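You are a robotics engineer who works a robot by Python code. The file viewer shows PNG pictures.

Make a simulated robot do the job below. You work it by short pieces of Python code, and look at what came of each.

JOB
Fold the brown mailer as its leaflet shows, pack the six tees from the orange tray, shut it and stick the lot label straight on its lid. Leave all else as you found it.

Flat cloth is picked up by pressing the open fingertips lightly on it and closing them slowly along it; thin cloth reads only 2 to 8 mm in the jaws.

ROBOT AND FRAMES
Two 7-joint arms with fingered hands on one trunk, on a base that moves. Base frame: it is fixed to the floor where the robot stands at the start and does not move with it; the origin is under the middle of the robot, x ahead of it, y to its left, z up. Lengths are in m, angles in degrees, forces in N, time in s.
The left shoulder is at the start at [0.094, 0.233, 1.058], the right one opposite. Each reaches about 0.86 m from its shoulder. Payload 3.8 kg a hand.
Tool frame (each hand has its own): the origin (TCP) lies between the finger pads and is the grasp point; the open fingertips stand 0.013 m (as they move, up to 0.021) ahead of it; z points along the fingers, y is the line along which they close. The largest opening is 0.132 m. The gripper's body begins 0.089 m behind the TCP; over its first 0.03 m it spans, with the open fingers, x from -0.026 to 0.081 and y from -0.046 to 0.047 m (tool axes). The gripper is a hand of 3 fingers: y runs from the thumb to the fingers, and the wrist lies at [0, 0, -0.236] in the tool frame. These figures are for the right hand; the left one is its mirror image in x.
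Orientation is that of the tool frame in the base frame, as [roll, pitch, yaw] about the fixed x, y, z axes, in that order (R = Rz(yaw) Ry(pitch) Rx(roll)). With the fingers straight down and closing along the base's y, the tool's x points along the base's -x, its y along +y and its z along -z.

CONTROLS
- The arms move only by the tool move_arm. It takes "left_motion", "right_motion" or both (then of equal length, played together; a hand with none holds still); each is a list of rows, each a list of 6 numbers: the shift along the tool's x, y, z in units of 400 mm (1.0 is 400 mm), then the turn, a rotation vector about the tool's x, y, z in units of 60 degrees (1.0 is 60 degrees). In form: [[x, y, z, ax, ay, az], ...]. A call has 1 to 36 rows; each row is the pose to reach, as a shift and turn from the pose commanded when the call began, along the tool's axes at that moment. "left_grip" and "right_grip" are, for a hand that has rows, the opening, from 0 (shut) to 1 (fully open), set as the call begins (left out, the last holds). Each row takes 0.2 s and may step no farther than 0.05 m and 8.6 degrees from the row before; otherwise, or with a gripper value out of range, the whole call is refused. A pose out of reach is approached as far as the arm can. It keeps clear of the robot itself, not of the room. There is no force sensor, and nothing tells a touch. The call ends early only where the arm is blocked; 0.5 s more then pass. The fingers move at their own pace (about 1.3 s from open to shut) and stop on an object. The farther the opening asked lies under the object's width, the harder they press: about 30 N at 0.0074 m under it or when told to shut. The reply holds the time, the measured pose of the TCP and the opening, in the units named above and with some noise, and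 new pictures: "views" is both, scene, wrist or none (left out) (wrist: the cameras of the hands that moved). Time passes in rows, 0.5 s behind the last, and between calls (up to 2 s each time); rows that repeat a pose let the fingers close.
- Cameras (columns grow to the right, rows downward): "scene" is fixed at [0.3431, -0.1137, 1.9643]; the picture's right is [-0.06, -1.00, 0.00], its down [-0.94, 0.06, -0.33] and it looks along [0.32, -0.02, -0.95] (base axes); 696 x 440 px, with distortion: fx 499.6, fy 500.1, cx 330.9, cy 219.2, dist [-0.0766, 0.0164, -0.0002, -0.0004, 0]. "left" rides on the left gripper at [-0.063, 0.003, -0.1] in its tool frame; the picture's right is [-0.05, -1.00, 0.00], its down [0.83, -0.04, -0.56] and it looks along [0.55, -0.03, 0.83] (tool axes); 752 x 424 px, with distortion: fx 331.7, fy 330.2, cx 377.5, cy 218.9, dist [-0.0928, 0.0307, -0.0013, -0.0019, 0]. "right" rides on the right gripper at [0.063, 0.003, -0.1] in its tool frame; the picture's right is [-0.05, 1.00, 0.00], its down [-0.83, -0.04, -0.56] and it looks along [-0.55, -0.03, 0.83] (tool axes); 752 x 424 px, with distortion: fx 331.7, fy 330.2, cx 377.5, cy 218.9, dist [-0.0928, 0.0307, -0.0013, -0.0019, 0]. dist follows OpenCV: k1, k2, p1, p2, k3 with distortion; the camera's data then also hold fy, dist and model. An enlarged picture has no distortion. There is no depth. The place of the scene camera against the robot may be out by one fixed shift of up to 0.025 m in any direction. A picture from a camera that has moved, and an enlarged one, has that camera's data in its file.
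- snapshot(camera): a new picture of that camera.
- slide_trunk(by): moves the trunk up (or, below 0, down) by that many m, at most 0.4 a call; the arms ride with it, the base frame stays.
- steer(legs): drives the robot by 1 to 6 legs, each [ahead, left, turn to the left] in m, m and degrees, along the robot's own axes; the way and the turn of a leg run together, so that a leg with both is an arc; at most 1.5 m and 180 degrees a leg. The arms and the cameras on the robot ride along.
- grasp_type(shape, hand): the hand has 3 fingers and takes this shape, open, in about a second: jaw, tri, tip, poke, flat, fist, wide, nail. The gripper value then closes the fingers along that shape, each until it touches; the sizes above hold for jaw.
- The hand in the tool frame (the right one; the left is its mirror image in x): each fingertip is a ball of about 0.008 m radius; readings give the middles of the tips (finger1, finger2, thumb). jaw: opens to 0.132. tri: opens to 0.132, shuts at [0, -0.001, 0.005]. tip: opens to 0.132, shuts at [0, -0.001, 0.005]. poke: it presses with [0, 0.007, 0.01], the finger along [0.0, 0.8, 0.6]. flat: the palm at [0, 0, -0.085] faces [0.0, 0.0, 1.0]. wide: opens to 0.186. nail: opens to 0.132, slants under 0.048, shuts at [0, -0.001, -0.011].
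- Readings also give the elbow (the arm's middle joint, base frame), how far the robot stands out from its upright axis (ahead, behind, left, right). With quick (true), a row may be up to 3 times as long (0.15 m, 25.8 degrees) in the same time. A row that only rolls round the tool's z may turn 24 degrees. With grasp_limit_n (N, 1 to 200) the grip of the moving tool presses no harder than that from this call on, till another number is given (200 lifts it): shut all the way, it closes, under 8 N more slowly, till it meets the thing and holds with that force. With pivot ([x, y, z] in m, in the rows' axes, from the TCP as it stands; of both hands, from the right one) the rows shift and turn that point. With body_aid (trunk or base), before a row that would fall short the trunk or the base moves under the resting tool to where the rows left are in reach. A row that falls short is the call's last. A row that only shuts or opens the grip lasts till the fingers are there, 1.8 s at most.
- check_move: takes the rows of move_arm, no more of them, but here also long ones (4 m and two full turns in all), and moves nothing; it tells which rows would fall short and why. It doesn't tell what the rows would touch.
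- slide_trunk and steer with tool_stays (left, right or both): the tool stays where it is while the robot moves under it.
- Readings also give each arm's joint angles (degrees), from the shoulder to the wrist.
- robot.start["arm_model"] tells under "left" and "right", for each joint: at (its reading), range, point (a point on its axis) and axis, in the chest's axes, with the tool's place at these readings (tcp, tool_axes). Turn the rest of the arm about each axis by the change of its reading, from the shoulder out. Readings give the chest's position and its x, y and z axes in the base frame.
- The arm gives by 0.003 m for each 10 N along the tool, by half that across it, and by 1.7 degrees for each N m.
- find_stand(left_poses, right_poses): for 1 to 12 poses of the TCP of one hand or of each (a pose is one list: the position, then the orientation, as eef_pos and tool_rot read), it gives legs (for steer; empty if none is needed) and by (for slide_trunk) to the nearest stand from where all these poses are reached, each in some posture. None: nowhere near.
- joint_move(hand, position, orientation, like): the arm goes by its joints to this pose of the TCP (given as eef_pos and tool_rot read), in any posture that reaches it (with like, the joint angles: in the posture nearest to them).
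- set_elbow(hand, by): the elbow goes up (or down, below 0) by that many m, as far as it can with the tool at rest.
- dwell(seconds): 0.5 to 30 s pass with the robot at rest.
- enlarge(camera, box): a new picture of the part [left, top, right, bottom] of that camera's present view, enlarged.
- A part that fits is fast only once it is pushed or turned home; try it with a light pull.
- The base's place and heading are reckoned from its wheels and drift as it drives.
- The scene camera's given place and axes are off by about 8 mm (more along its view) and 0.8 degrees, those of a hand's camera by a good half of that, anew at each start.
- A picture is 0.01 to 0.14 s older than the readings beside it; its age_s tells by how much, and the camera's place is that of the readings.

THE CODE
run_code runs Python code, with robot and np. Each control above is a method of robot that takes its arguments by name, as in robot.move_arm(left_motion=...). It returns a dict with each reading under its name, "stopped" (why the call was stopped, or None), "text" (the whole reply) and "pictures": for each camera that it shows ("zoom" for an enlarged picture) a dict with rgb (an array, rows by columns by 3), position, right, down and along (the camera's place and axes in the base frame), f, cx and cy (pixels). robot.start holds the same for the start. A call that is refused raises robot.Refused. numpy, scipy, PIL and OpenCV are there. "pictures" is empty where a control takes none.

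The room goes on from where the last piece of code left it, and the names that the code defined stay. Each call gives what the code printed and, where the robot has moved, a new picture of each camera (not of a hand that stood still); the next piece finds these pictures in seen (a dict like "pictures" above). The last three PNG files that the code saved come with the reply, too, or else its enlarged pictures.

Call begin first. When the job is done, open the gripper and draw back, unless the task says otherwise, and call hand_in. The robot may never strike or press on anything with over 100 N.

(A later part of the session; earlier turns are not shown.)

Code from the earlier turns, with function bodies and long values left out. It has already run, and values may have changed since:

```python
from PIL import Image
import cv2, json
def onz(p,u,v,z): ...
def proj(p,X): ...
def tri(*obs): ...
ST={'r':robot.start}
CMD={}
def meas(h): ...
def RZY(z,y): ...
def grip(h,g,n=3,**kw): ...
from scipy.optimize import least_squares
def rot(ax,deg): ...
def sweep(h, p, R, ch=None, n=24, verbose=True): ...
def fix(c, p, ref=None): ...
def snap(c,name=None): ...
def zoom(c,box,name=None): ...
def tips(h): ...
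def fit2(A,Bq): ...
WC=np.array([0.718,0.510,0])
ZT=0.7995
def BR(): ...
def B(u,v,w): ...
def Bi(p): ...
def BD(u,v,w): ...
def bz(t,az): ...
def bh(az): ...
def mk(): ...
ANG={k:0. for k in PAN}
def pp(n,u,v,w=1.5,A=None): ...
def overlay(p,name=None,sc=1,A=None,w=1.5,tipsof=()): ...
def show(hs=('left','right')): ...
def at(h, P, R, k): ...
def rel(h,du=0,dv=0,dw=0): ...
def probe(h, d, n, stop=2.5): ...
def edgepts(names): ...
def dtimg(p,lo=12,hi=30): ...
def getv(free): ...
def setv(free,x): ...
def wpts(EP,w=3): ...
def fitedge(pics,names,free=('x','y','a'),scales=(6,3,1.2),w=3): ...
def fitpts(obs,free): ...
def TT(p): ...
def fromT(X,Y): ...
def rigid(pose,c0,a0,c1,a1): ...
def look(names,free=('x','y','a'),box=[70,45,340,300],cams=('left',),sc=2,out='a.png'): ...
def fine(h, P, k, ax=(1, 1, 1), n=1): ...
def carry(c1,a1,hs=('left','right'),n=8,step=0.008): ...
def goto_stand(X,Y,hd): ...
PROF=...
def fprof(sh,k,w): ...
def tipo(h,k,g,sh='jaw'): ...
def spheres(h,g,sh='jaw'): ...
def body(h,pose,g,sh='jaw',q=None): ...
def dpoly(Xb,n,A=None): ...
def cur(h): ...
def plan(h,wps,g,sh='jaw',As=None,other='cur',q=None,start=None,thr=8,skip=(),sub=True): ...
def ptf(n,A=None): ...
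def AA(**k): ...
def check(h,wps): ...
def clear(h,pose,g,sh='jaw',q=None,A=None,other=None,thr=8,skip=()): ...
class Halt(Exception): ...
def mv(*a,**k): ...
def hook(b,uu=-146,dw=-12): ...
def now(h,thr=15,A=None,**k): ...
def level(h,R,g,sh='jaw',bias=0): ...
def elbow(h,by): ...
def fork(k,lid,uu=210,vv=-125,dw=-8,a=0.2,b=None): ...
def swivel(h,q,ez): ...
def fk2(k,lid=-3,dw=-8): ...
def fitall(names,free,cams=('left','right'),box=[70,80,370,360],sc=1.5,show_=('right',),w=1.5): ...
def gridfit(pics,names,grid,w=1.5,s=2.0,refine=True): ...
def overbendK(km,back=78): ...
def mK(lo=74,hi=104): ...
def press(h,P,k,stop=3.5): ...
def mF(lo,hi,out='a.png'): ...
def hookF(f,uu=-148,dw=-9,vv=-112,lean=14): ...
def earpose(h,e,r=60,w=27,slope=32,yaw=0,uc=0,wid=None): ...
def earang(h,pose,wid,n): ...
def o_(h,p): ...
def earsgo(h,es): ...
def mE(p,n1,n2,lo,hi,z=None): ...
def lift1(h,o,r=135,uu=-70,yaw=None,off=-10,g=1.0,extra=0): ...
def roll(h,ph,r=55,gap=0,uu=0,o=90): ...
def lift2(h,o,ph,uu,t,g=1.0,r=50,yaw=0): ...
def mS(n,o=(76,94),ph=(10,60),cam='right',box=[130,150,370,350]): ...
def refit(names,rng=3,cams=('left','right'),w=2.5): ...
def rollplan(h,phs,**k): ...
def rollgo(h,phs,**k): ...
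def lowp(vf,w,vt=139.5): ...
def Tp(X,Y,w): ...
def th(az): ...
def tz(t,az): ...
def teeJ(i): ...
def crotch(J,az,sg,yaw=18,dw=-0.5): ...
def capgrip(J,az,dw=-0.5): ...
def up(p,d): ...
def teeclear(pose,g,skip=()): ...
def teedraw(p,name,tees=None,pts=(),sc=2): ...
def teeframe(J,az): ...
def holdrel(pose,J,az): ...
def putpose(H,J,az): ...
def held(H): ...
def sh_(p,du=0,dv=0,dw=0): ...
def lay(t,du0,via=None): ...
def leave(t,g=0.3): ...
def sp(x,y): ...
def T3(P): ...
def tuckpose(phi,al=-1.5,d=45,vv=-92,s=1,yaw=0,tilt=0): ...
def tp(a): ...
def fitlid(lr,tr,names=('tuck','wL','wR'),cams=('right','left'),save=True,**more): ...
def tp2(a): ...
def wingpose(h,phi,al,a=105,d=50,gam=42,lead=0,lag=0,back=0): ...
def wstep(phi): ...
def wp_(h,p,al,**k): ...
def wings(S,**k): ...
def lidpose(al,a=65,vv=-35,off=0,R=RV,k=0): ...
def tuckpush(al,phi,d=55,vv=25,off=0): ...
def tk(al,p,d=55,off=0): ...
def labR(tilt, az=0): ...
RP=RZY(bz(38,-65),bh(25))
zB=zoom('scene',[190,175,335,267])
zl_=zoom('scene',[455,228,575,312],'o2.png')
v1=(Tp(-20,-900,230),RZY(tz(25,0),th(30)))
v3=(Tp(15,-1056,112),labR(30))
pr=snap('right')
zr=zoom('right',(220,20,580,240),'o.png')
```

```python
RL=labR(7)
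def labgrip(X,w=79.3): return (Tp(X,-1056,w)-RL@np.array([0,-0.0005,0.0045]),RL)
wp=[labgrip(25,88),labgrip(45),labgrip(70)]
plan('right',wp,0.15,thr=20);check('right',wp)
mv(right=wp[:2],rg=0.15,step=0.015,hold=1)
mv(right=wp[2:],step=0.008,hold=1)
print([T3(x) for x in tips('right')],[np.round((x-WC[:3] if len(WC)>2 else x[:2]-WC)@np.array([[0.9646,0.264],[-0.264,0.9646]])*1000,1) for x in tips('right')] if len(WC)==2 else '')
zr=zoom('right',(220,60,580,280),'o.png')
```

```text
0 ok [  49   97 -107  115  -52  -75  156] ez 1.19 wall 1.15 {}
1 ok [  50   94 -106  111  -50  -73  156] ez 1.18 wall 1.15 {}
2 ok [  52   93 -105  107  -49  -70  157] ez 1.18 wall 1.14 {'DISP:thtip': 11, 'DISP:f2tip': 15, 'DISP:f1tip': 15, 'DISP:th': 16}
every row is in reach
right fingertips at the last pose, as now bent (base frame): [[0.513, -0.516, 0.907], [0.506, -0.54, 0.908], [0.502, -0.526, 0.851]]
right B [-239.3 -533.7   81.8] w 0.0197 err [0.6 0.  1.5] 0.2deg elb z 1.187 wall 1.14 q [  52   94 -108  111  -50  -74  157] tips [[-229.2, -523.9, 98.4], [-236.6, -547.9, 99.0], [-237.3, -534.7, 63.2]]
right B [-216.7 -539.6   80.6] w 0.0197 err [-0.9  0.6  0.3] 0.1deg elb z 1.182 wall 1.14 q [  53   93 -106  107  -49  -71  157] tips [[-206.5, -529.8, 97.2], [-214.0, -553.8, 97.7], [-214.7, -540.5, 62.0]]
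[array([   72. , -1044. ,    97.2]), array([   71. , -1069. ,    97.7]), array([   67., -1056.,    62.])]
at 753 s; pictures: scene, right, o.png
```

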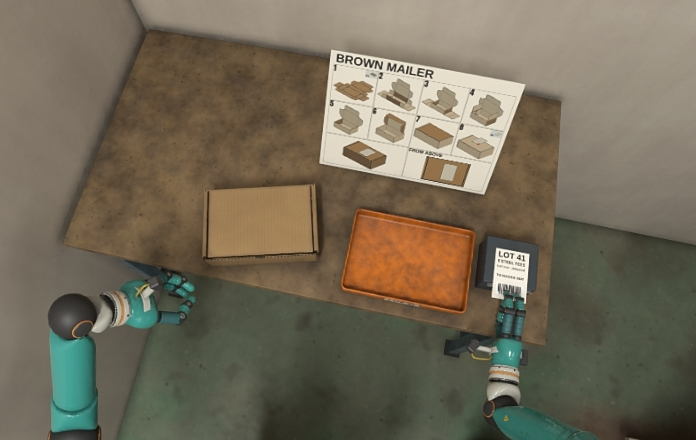

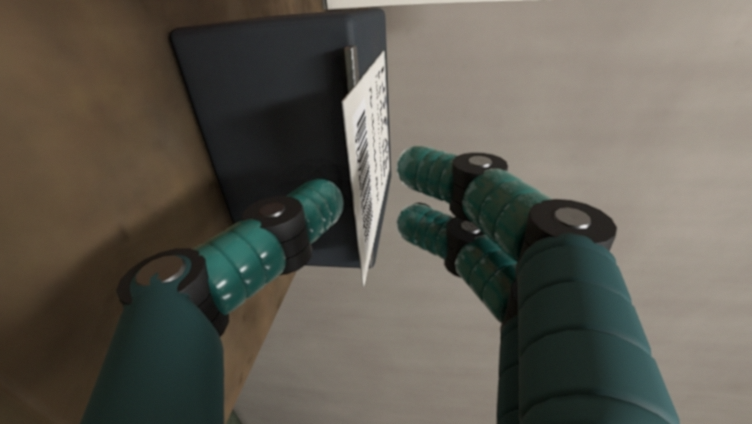

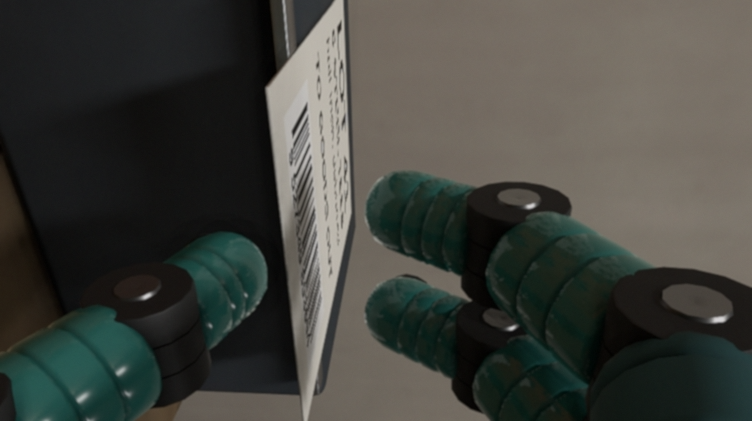

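```python
mv(right=[labgrip(72.5)],hold=1,quiet=True)
grip('right',0,n=6,grasp_limit_n=12);show(('right',))
zr=zoom('right',(220,60,580,280),'o.png')
G0=meas('right')
mv(right=[labgrip(66,81),labgrip(60,82.5)],step=0.003,hold=1)
z=zoom('scene',[455,228,575,312],'o2.png');zr=zoom('right',(220,20,580,300),'o3.png')
```

```text
right B [-215.  -540.2   81.7] w 0.0 err [-1.6  0.7  1.4] 0.2deg elb z 1.182 wall 1.14 q [  53   93 -106  107  -49  -70  157] tips [[-207.4, -530.4, 86.6], [-213.0, -552.8, 87.2], [-212.6, -541.1, 74.5]]
right B [-226.  -537.8   83.3] w 0.0 err [-0.5 -0.2 -0.2] 0.2deg elb z 1.188 wall 1.15 q [  52   94 -106  109  -49  -72  156] tips [[-218.4, -528.1, 88.2], [-224.0, -550.5, 88.8], [-223.6, -538.8, 76.1]]
at 757 s; pictures: scene, right, o.png, o2.png, o3.png
```

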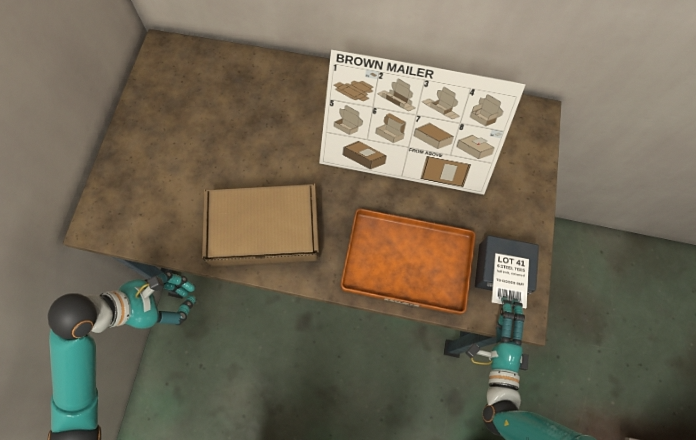

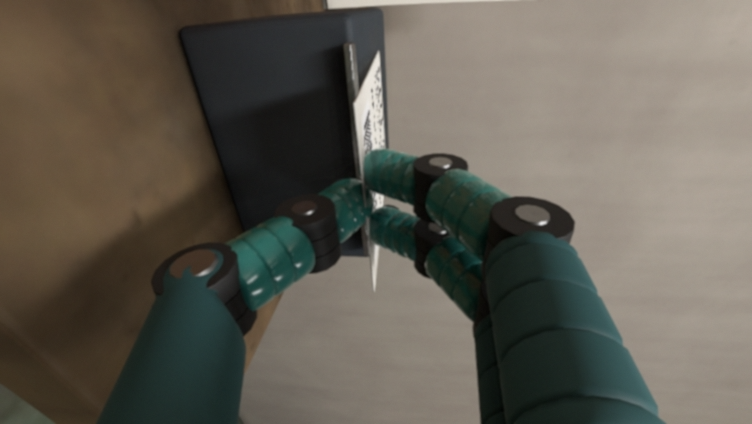

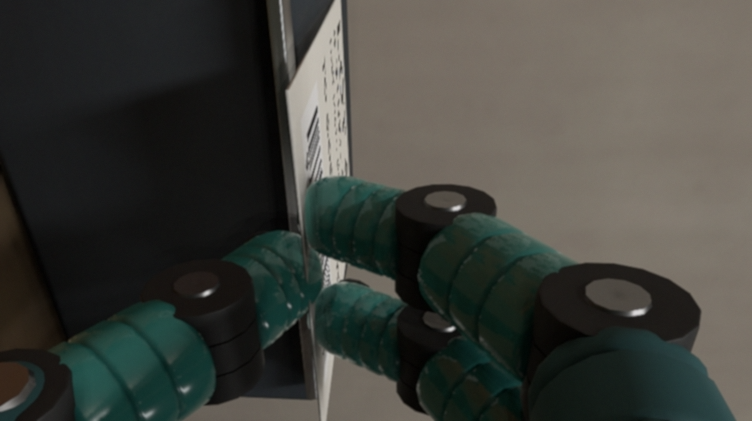

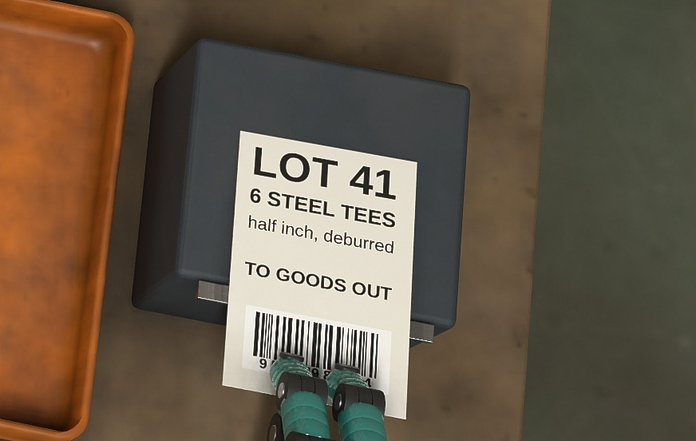

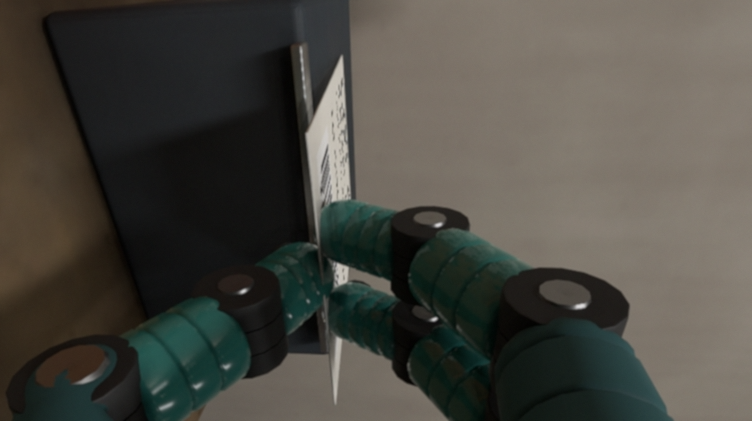

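```python
mv(right=[labgrip(56,92),labgrip(50,125)],step=0.006,hold=2)
z=zoom('scene',[455,228,575,312],'o2.png');zr=zoom('right',(160,0,640,330),'o3.png')
```

```text
right B [-234.6 -534.3  126.8] w 0.0 err [0.5 0.8 0.8] 0.1deg elb z 1.222 wall 1.15 q [  54  102 -105  117  -49  -69  154] tips [[-227.1, -524.5, 131.7], [-232.6, -546.9, 132.3], [-232.2, -535.2, 119.6]]
at 760 s; pictures: scene, right, o2.png, o3.png
```

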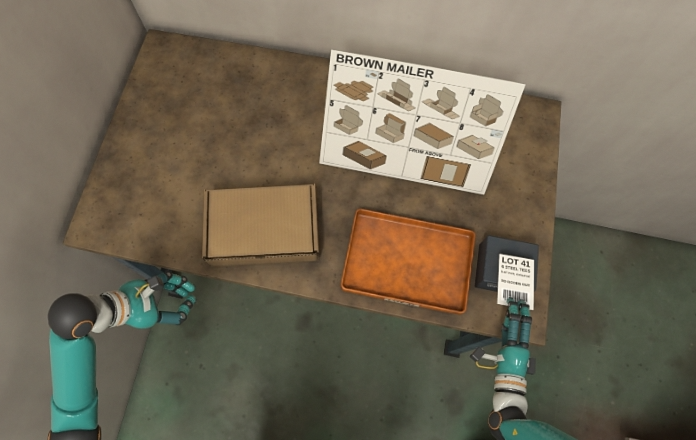

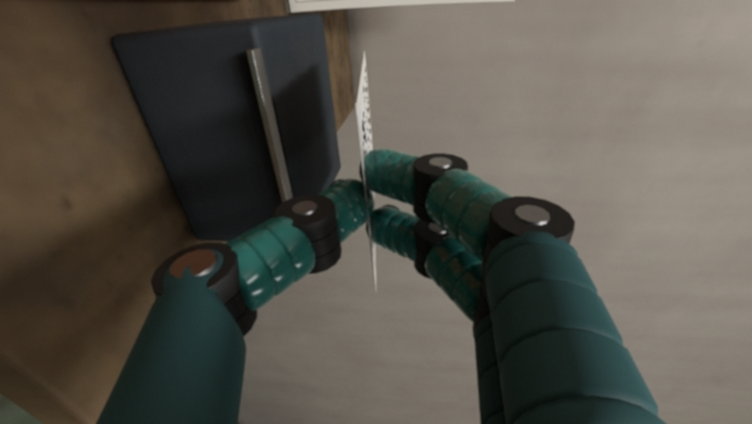

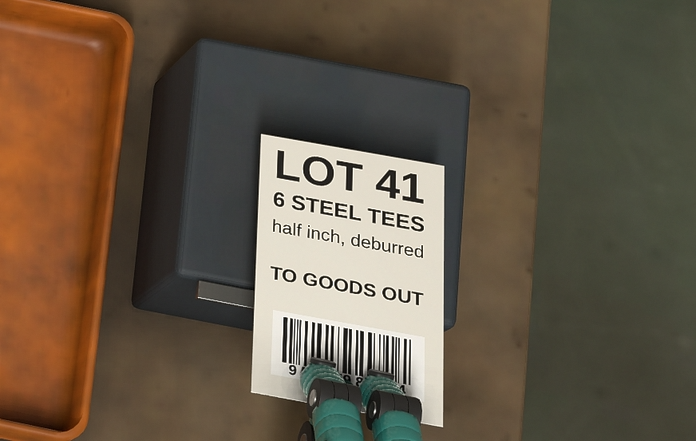

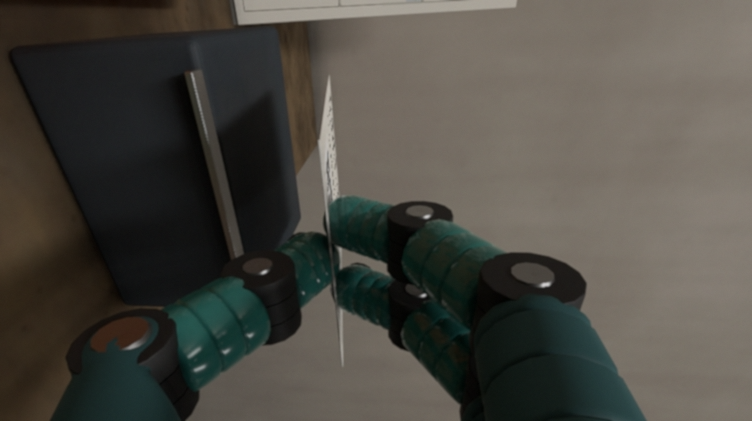

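```python
wp=[(Tp(30,-1040,185),labR(15)),(Tp(0,-700,200),RZY(tz(70,15.1),[0,0,1]))]
plan('right',wp,0.0,thr=25);check('right',wp)
mv(right=wp,step=0.025)
r=goto_stand(-0.405,-0.572,3)
print(TT(ST['r']['robot x, y, heading'][:2]+[0]),now('right',25),now('left',25))
```

```text
0 ok [  60  116 -100  130  -36  -54  143] ez 1.28 wall 1.16 {}
1 IK FAILS [ 122   56 -140  141    5  -86  144] ez 1.32 wall 0.92 {}
every row is in reach
right fingertips at the last pose, as now bent (base frame): [[0.538, -0.153, 1.004], [0.538, -0.177, 1.005], [0.533, -0.165, 0.993]]
right B [-187.8 -178.   201.3] w 0.0 err [-1.2  1.4  1.3] 0.3deg elb z 1.269 wall 0.97 q [ 107   65 -122  142    2  -88  128] tips [[-181.2, -166.4, 205.6], [-181.5, -189.7, 205.5], [-186.9, -178.3, 193.8]]
[[0.14778609517488336, 0.03705773181672486, 0]]
left B [-33.2 176.8 185.9] w 0.0051 err [0. 0. 0.] 0.0deg elb z 0.963 wall 0.18 q [  51   23   -3  104   59 -106   65] tips [[-19.4, 168.9, 188.4], [-27.4, 187.2, 174.8], [-42.0, 169.8, 181.9]]
right B [ -37.4 -131.7  198.6] w 0.0 err [0. 0. 0.] 0.0deg elb z 1.269 wall 0.89 q [ 107   66 -122  142    3  -88  128] tips [[-30.8, -120.1, 202.8], [-31.1, -143.4, 202.8], [-36.5, -132.1, 191.0]]
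[-0.402 -0.566] {} {}
at 765 s; pictures: scene, right, left
```

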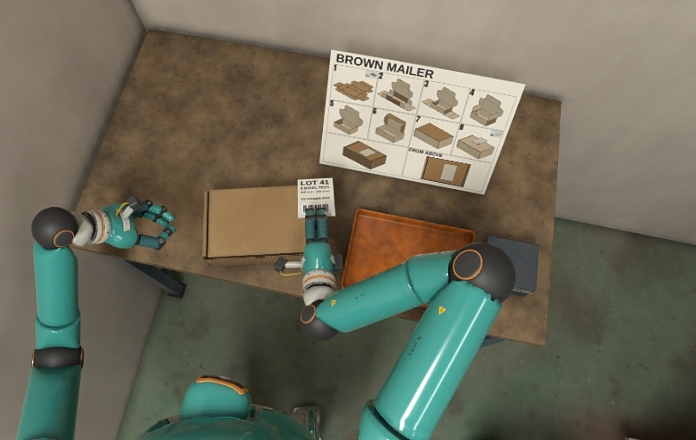

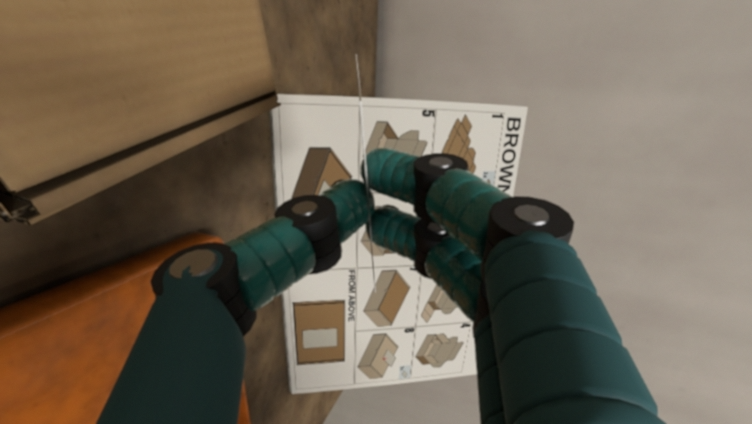

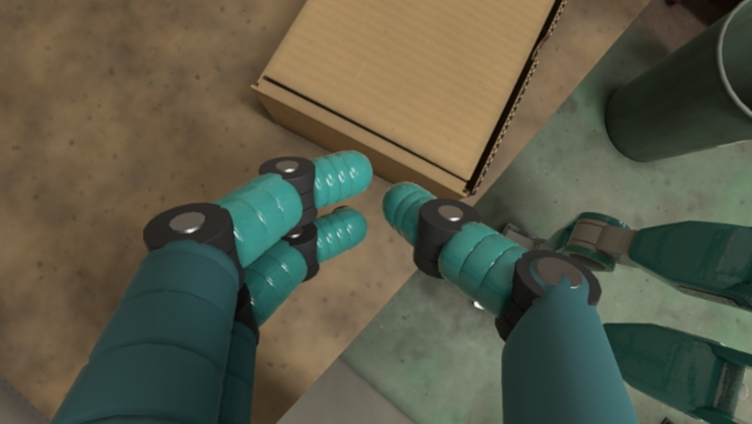

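```python
def lw(u): return 81-(83-u)*0.026
def zp(x,y): return (zB,(x+0.5)/2-0.5,(y+0.5)/2-0.5)
LC=[Bi(onz(*zp(*a),ZT+lw(u)/1000)) for a,u in (((187,150),81),((1152,100),81),((1180,735),-80),((174,790),-80))];print(np.array(LC),np.mean(LC,0))
print('outer',[Bi(onz(*zp(*a),ZT+0.08)) for a in ((139,138),(1199,83),(1232,740),(121,800))])
LB=dict(E=np.array([57.5,-20.4]),L=103.,yaw=0.,dv=0.)
def labpose(theta,tau,h=0,du=0):
    e=bh(LB['yaw']);E=B(LB['E'][0]+du,LB['E'][1]+LB['dv'],lw(57)+h);t=np.radians(theta)
    P=E+LB['L']/1000*(-np.cos(t)*e+np.sin(t)*np.array([0,0,1]));R=RZY(bz(90-tau,LB['yaw']),[0,0,1])
    return (P-R@np.array([0,-0.0005,0.0045]),R)
wp=[labpose(24,24,35),labpose(24,24,12),labpose(24,24,0),labpose(17,32),labpose(10,40)]
ANG.update(K=89.5,lid=92)
plan('right',wp,0.0,thr=14);check('right',wp)
```

```text
[[  78.5  115.9   80.9]
 [  76.4 -120.4   80.9]
 [ -83.8 -118.9   76.8]
 [ -82.1  117.    76.8]] [-2.75 -1.6  78.85]
outer [array([ 82.8, 127.9,  80. ]), array([  80.6, -132.1,   80. ]), array([ -86.7, -131.1,   80. ]), array([-84.6, 128.6,  80. ])]
0 ok [ 104   42 -112  131   16  -96  131] ez 1.23 wall 0.77 {}
1 ok [ 101   41 -113  129   14  -96  132] ez 1.21 wall 0.76 {}
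2 ok [ 100   40 -114  127   12  -96  132] ez 1.20 wall 0.76 {'F:th': 11}
3 ok [ 101   42 -112  127   20  -89  130] ez 1.21 wall 0.77 {'F:th': 9}
4 ok [ 102   44 -109  126   28  -82  126] ez 1.22 wall 0.78 {'F:th': 4, 'lid:th': 7, 'lid:thtip': 6, 'tuck:th': 8}
every row is in reach
right fingertips at the last pose, as now bent (base frame): [[0.678, 0.005, 0.905], [0.677, -0.019, 0.906], [0.668, -0.007, 0.896]]
at 765 s; pictures: scene
```

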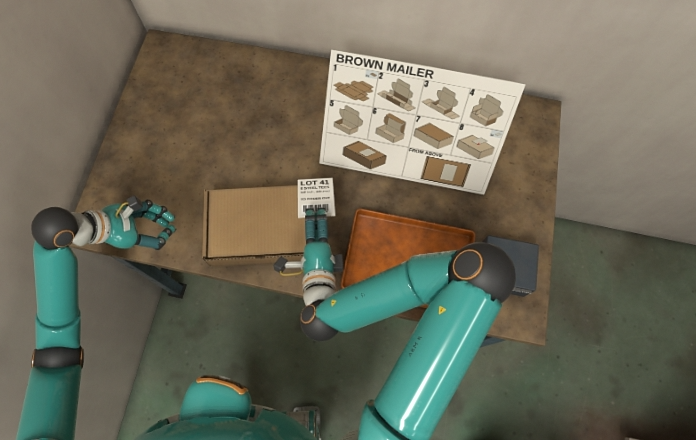

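```python
LB.update(E=np.array([55.2,-22.3]),yaw=-0.4)
mv(right=[labpose(24,24,35),labpose(24,24,12)],step=0.02,hold=2)
zH=zoom('scene',[190,175,335,267]);Image.fromarray(np.asarray(zH['rgb']).astype('uint8')).resize((1392,882),Image.BICUBIC).save('o.png')
zL=zoom('right',(200,0,560,330),'o2.png')
```

```text
right B [-45.5 -22.8 138.7] w 0.0 err [-2.7 -1.2  2.2] 0.2deg elb z 1.205 wall 0.77 q [ 101   41 -113  129   14  -97  131] tips [[-38.6, -11.2, 142.6], [-39.0, -34.5, 142.4], [-45.2, -23.0, 131.1]]
at 767 s; pictures: scene, right, left, o.png, o2.png
```

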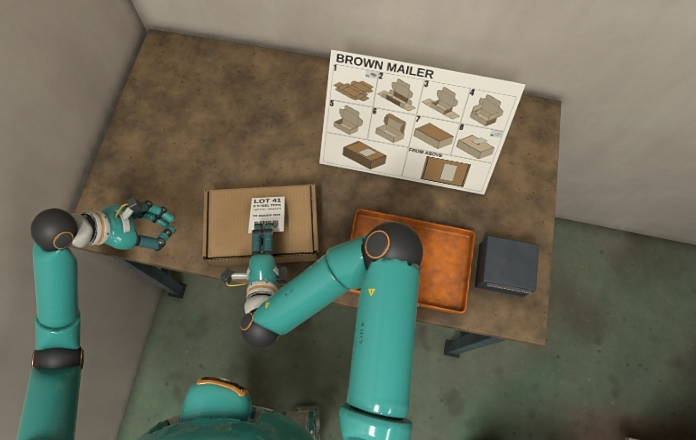

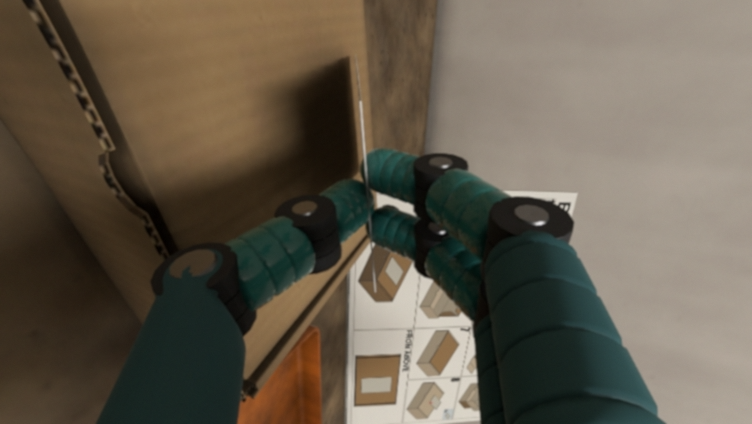

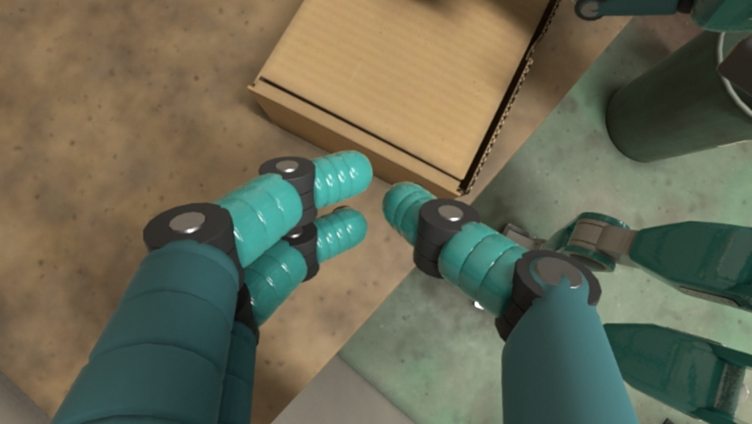

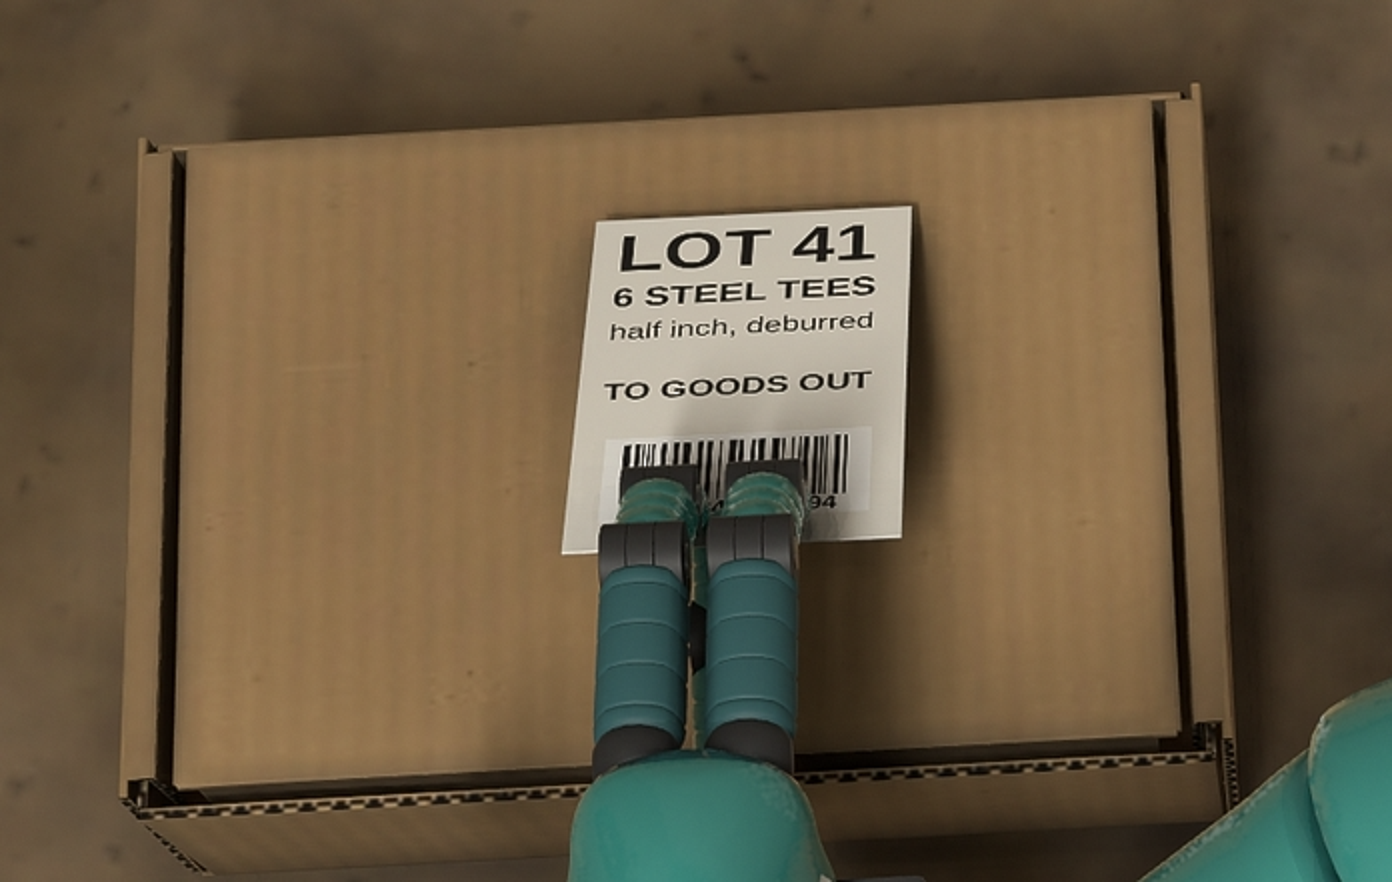

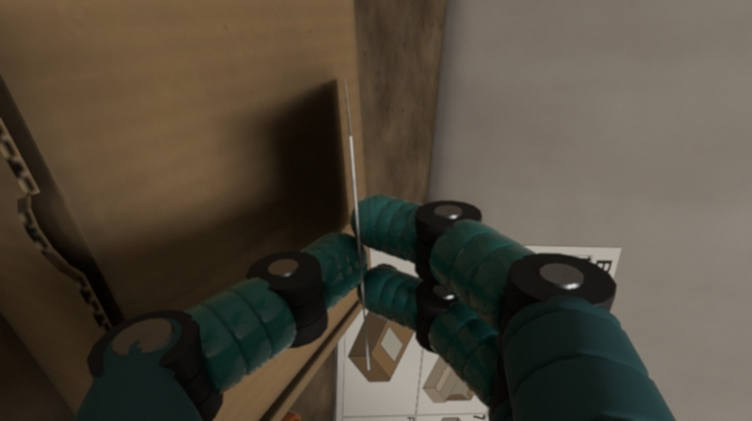

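```python
def zq(z,x,y): return (z,(x+0.5)/2-0.5,(y+0.5)/2-0.5)
C={}
for nm,a,b in (('farL',(596,221),(345,80)),('nearL',(562,554),(351,137)),('nearR',(902,538),(368,369))):
    X,e=tri(zq(zH,*a),(zL,*b));C[nm]=X;p,R=meas('right');print(nm,Bi(X),e,'tool',np.round((X-p)@R*1000,1))
# rigid 115 x 77 plate fitted to the scene corners, with the pinch height from the hand
obs=np.array([zq(zH,*a)[1:] for a in ((596,221),(912,206),(902,538),(562,554))])
def plate(x):
    u,v,w,yaw,th_,roll=x;R=rot((0,0,1),yaw)@rot((0,1,0),th_)@rot((1,0,0),roll)
    return np.array([B(*(np.array([u,v,w])+R@np.array(c))) for c in ((0,38.6,0),(0,-38.6,0),(-115.2,-38.6,0),(-115.2,38.6,0))])
def res(x):
    P=plate(x);return np.r_[(proj(zH,P)-obs).ravel(),0.3*(proj(zL,P[[0,3,2]])-[(345,80),(351,137),(368,369)]).ravel()*0.2,x[5]*0.3]
s=least_squares(res,[55,-22,92,0,24,0]);print(np.round(s.x,1),np.round(s.fun,1))
```

```text
farL [49.7 14.2 89.2] [0.0007, 0.0007] tool [ 37.4  -6.9 107. ]
nearL [-51.3  15.3 142.3] [0.0, 0.0] tool [38.1  0.7 -6.9]
nearR [-51.1 -60.1 140.5] [0.0009, 0.0009] tool [-37.4  -0.4  -5.6]
[ 51.3 -22.8  84.5  -0.3  27.8   0.6] [-0.6  0.   0.8 -0.   0.9 -0.2 -1.   0.2 -0.4 -0.4 -0.7 -0.4 -0.5  0.1  0.2]
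at 767 s; pictures: none, as the robot has not moved
```

```python
LB['L']=104.5
def lp(theta,tau,h=0,du=0): return sh_(labpose(theta,tau,h,du),2.7,0.7,-2.2)
mv(right=[lp(27.7,24,6),lp(27.7,24,2)],step=0.003,hold=1)
zH=zoom('scene',[190,175,335,267]);Image.fromarray(np.asarray(zH['rgb']).astype('uint8')).resize((1392,882),Image.BICUBIC).save('o.png')
zL=zoom('right',(200,0,560,330),'o2.png')
def pin(u,v,h,R=None): return at('left',B(u,v,lw(u)+9.5+h),RP if R is None else R,tipo('left',1,0.03))
fin=lp(10,40);O=body('right',fin,0.0)
plan('left',[pin(47,70,50),pin(47,-22,30),pin(47,-22,2)],0.03,other=O,thr=25);
```

```text
right B [-41.4 -21.1 132.5] w 0.0 err [-2.9 -0.1  1.5] 0.2deg elb z 1.205 wall 0.76 q [ 101   40 -114  128   13  -96  132] tips [[-34.5, -9.5, 136.4], [-34.9, -32.8, 136.2], [-41.1, -21.3, 124.9]]
0 ok [ 62  12 -13  80  49 -91  61] ez 0.99 wall 0.25 {}
1 ok [ 66   3 -18  71  43 -83  65] ez 1.00 wall 0.30 {'OTHER:th': 14}
2 ok [ 64   3 -19  69  42 -80  63] ez 0.99 wall 0.30 {'lid:f2tip': 3, 'lid:f2': 6, 'OTHER:th': 4, 'K:f2': 22, 'lid:thtip': 12, 'lid:th': 16, 'lid:f1tip': 18, 'lid:f1': 21, 'OTHER:palm': 18}
at 768 s; pictures: scene, right, o.png, o2.png
```

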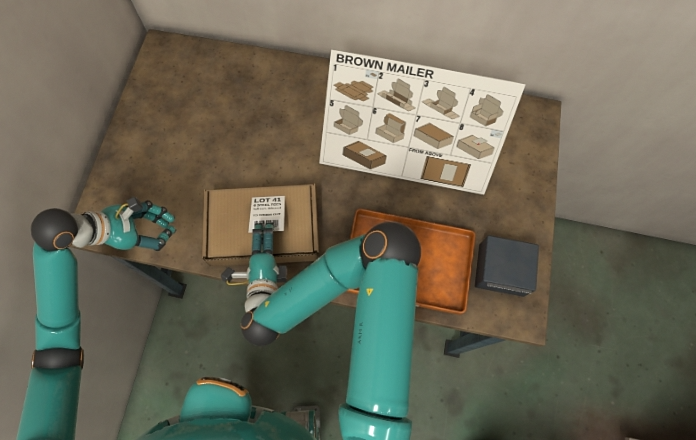

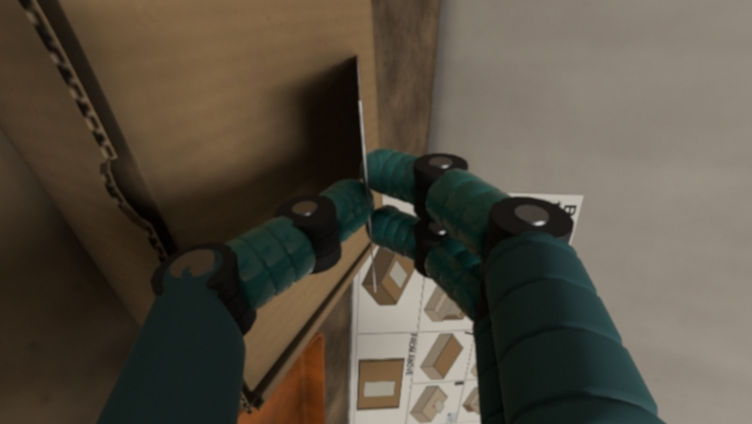

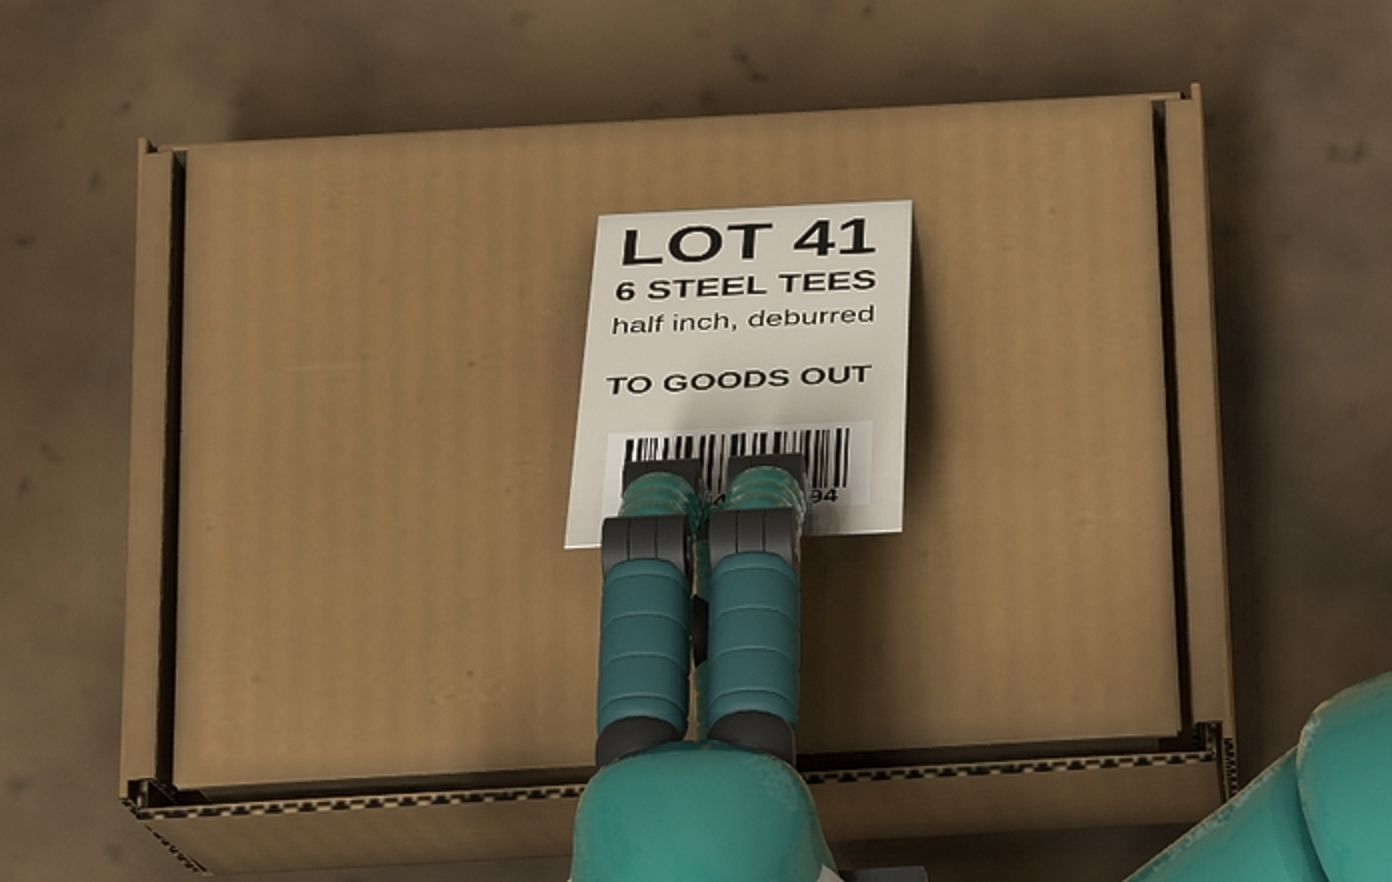

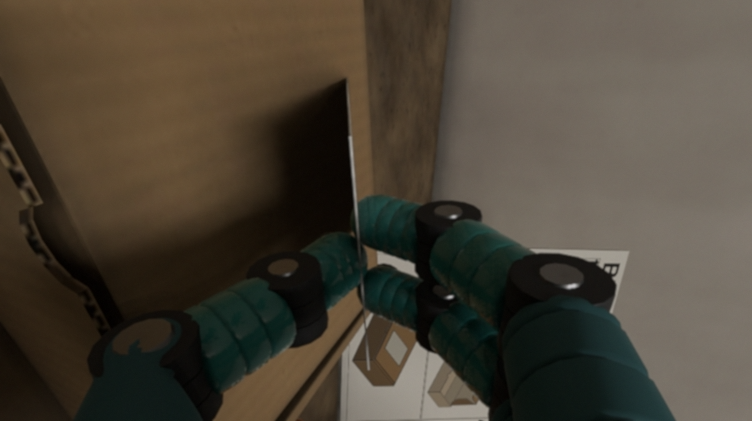

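```python
def onlid(z,x,y,u): return Bi(onz(*zq(z,x,y),ZT+(lw(u)+0.4)/1000))
print(onlid(zH,599,215,55),onlid(zH,912,200,55))
S=[(27.7,24),(25,26),(22,29),(19,32),(16,35),(13,38),(10.5,40)]
mv(right=[lp(a,b) for a,b in S],step=0.004,ang=3,hold=1,rg=0,grasp_limit_n=6)
def lookL():
    global zH,zL
    zH=zoom('scene',[190,175,335,267]);Image.fromarray(np.asarray(zH['rgb']).astype('uint8')).resize((1392,882),Image.BICUBIC).save('o.png')
    zL=zoom('right',(200,0,560,330),'o2.png')
lookL()
```

```text
[55.  15.4 80.7] [ 54.  -60.7  80.7]
right B [-49.5 -21.2 103.3] w 0.0 err [-1.6 -0.3  2.9] 0.6deg elb z 1.218 wall 0.78 q [ 101   44 -109  126   28  -82  126] tips [[-41.8, -9.7, 105.2], [-42.3, -33.0, 105.1], [-51.9, -21.6, 92.6]]
at 771 s; pictures: scene, right, o.png, o2.png
```

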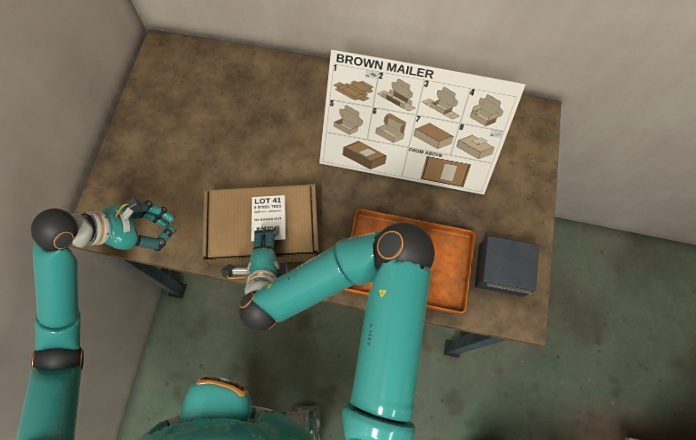

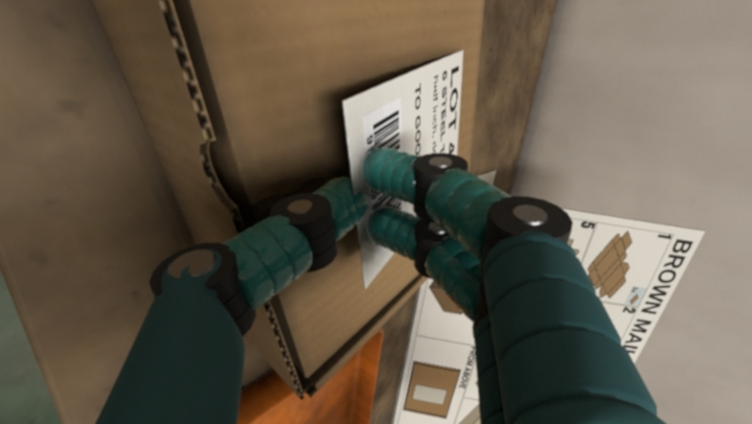

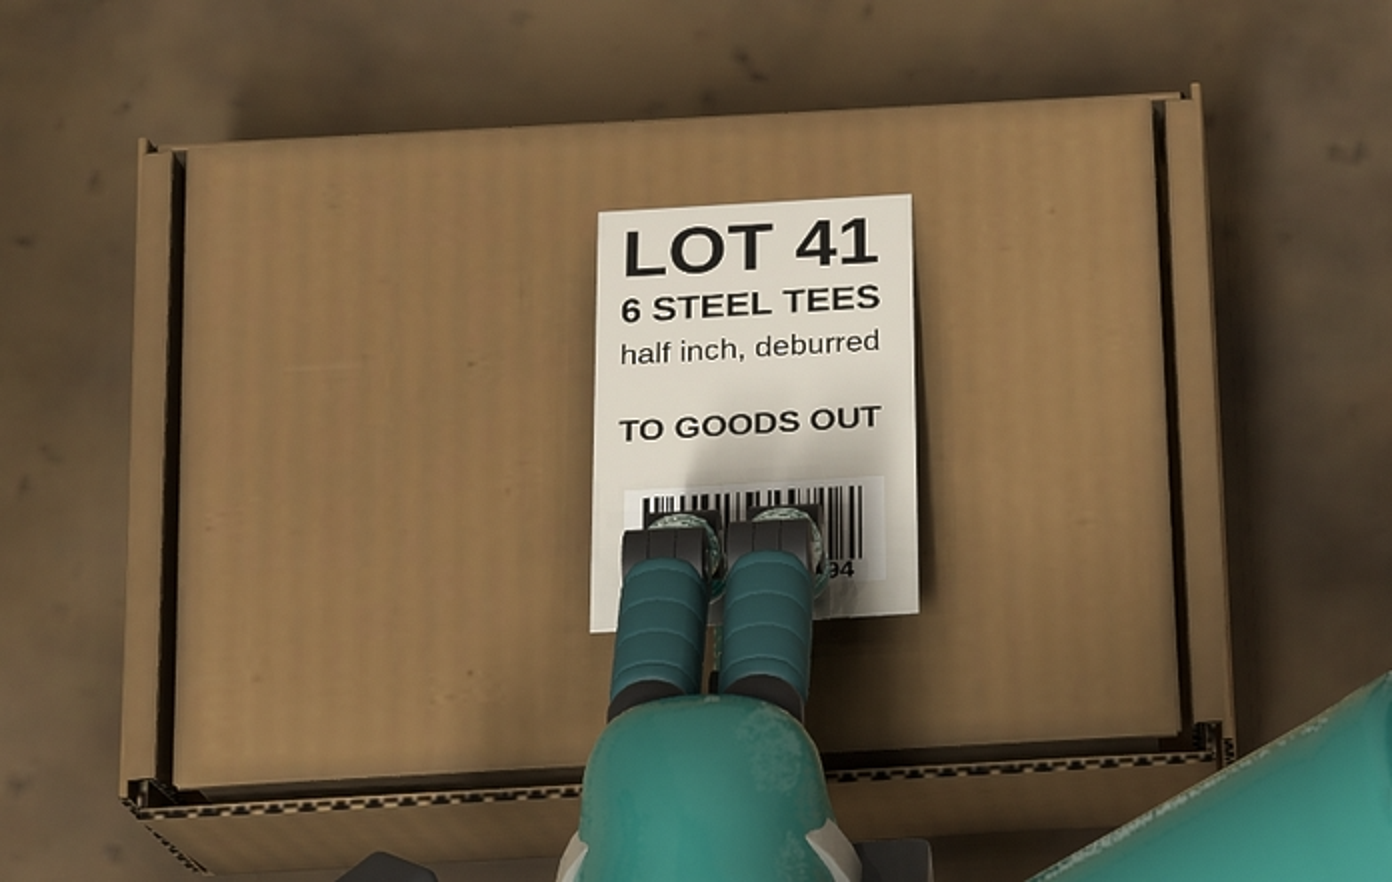

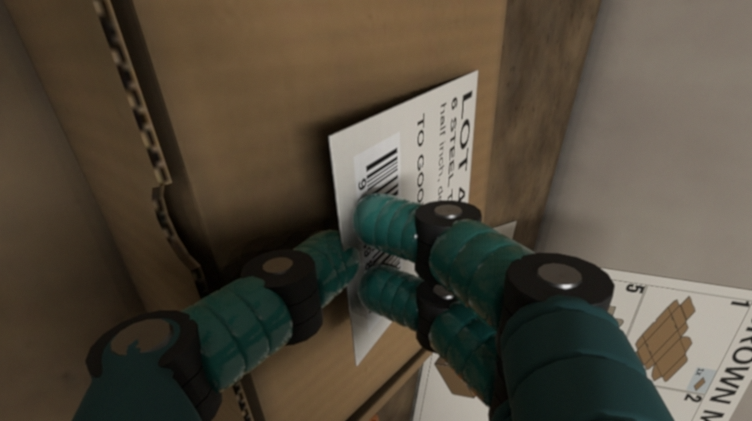

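```python
print(onlid(zH,598,212,55),onlid(zH,911,194,55))
c=CMD['right'];y=c[1][:,1]
mv(right=[(c[0]+0.002*y,c[1]),(c[0]+0.0045*y,c[1])],rg=0.05,hold=2)
def corners(z):
    im=np.asarray(z['rgb']).astype(float);m=((im[...,2]>150)&(im[...,0]>170)).astype('uint8')
    m=cv2.morphologyEx(m,cv2.MORPH_CLOSE,np.ones((3,3),'uint8'));n,lab,st,_=cv2.connectedComponentsWithStats(m);k=1+np.argmax(st[1:,4]);ys,xs=np.where(lab==k)
    return [(int(xs[i]),int(ys[i])) for i in (np.argmin(xs+ys),np.argmax(xs-ys),np.argmax(xs+ys),np.argmin(xs-ys))]
print(corners(zH));lookL();print(corners(zH))
mv(right=[rel('right',-3,0,0)],hold=1);lookL();print(corners(zH))
```

```text
[55.8 15.7 80.7] [ 55.5 -60.5  80.7]
right B [-46.4 -22.  106. ] w 0.0065 err [-1.4 -1.1  2.1] 0.4deg elb z 1.223 wall 0.78 q [ 102   45 -109  126   28  -82  125] tips [[-35.2, -10.5, 111.0], [-35.5, -33.9, 111.6], [-52.1, -21.7, 93.9]]
[(299, 106), (454, 97), (458, 305), (295, 315)]
[(300, 103), (455, 94), (458, 300), (295, 310)]
right B [-51.1 -21.9 106.6] w 0.0065 err [-3.1 -1.   2.7] 0.4deg elb z 1.217 wall 0.78 q [ 102   44 -109  126   28  -82  126] tips [[-39.9, -10.4, 111.6], [-39.0, -34.4, 111.4], [-56.8, -21.6, 94.5]]
[(301, 103), (455, 94), (459, 301), (295, 311)]
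at 772 s; pictures: scene, right, o.png, o2.png
```

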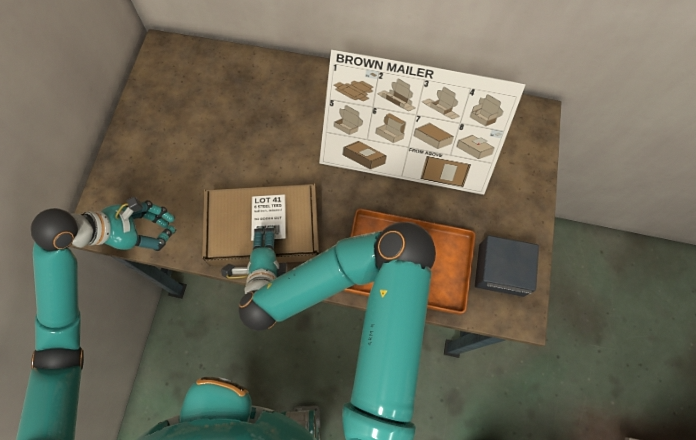

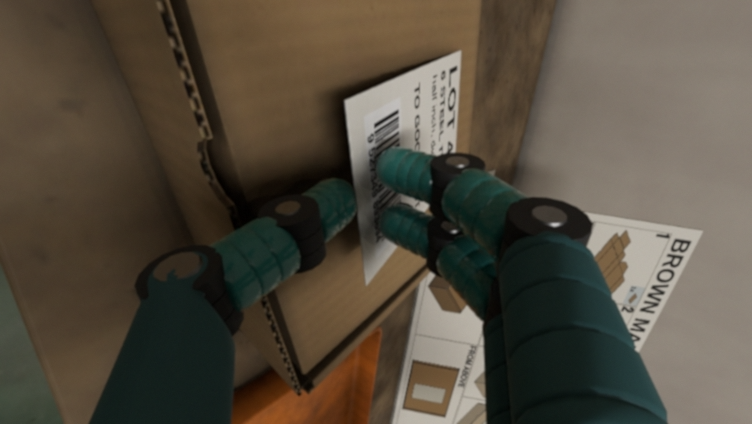

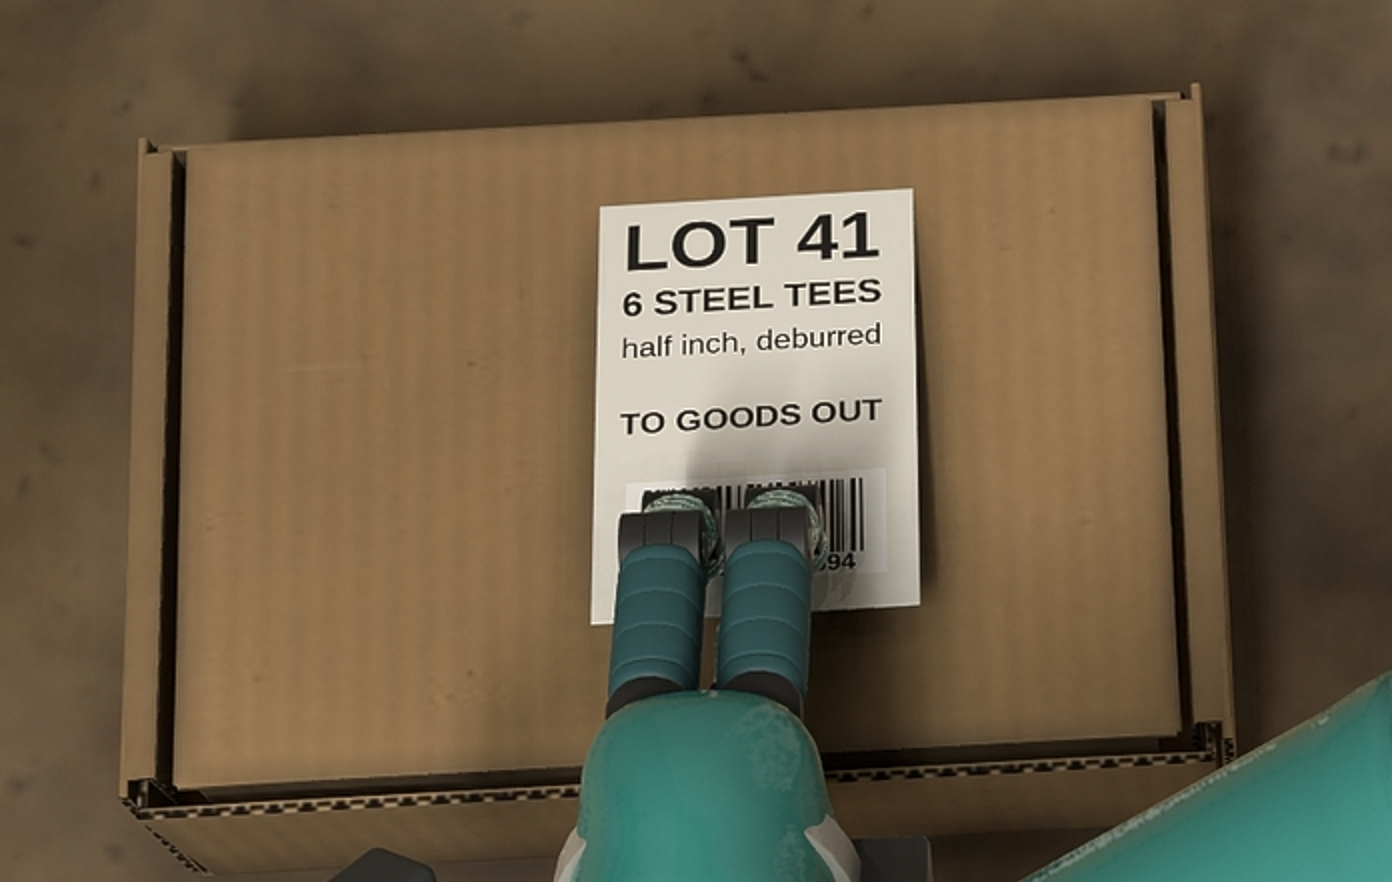

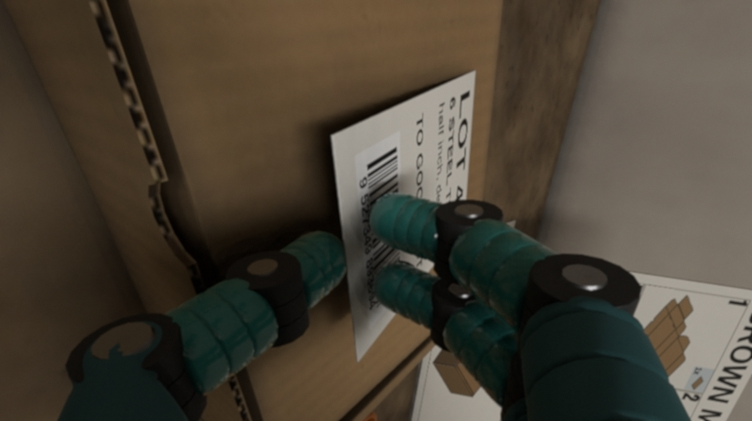

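```python
mv(right=[rel('right',-4,0,-1.5),rel('right',-14,0,-2)],step=0.0015,hold=2);lookL();print(corners(zH))
```

```text
right B [-64.8 -20.8 104.3] w 0.0065 err [-2.8  0.1  2.4] 0.4deg elb z 1.213 wall 0.78 q [ 101   44 -109  128   28  -85  127] tips [[-53.6, -9.3, 109.3], [-52.7, -33.3, 109.1], [-70.5, -20.5, 92.2]]
[(301, 95), (456, 88), (461, 313), (301, 321)]
at 775 s; pictures: scene, right, o.png, o2.png
```

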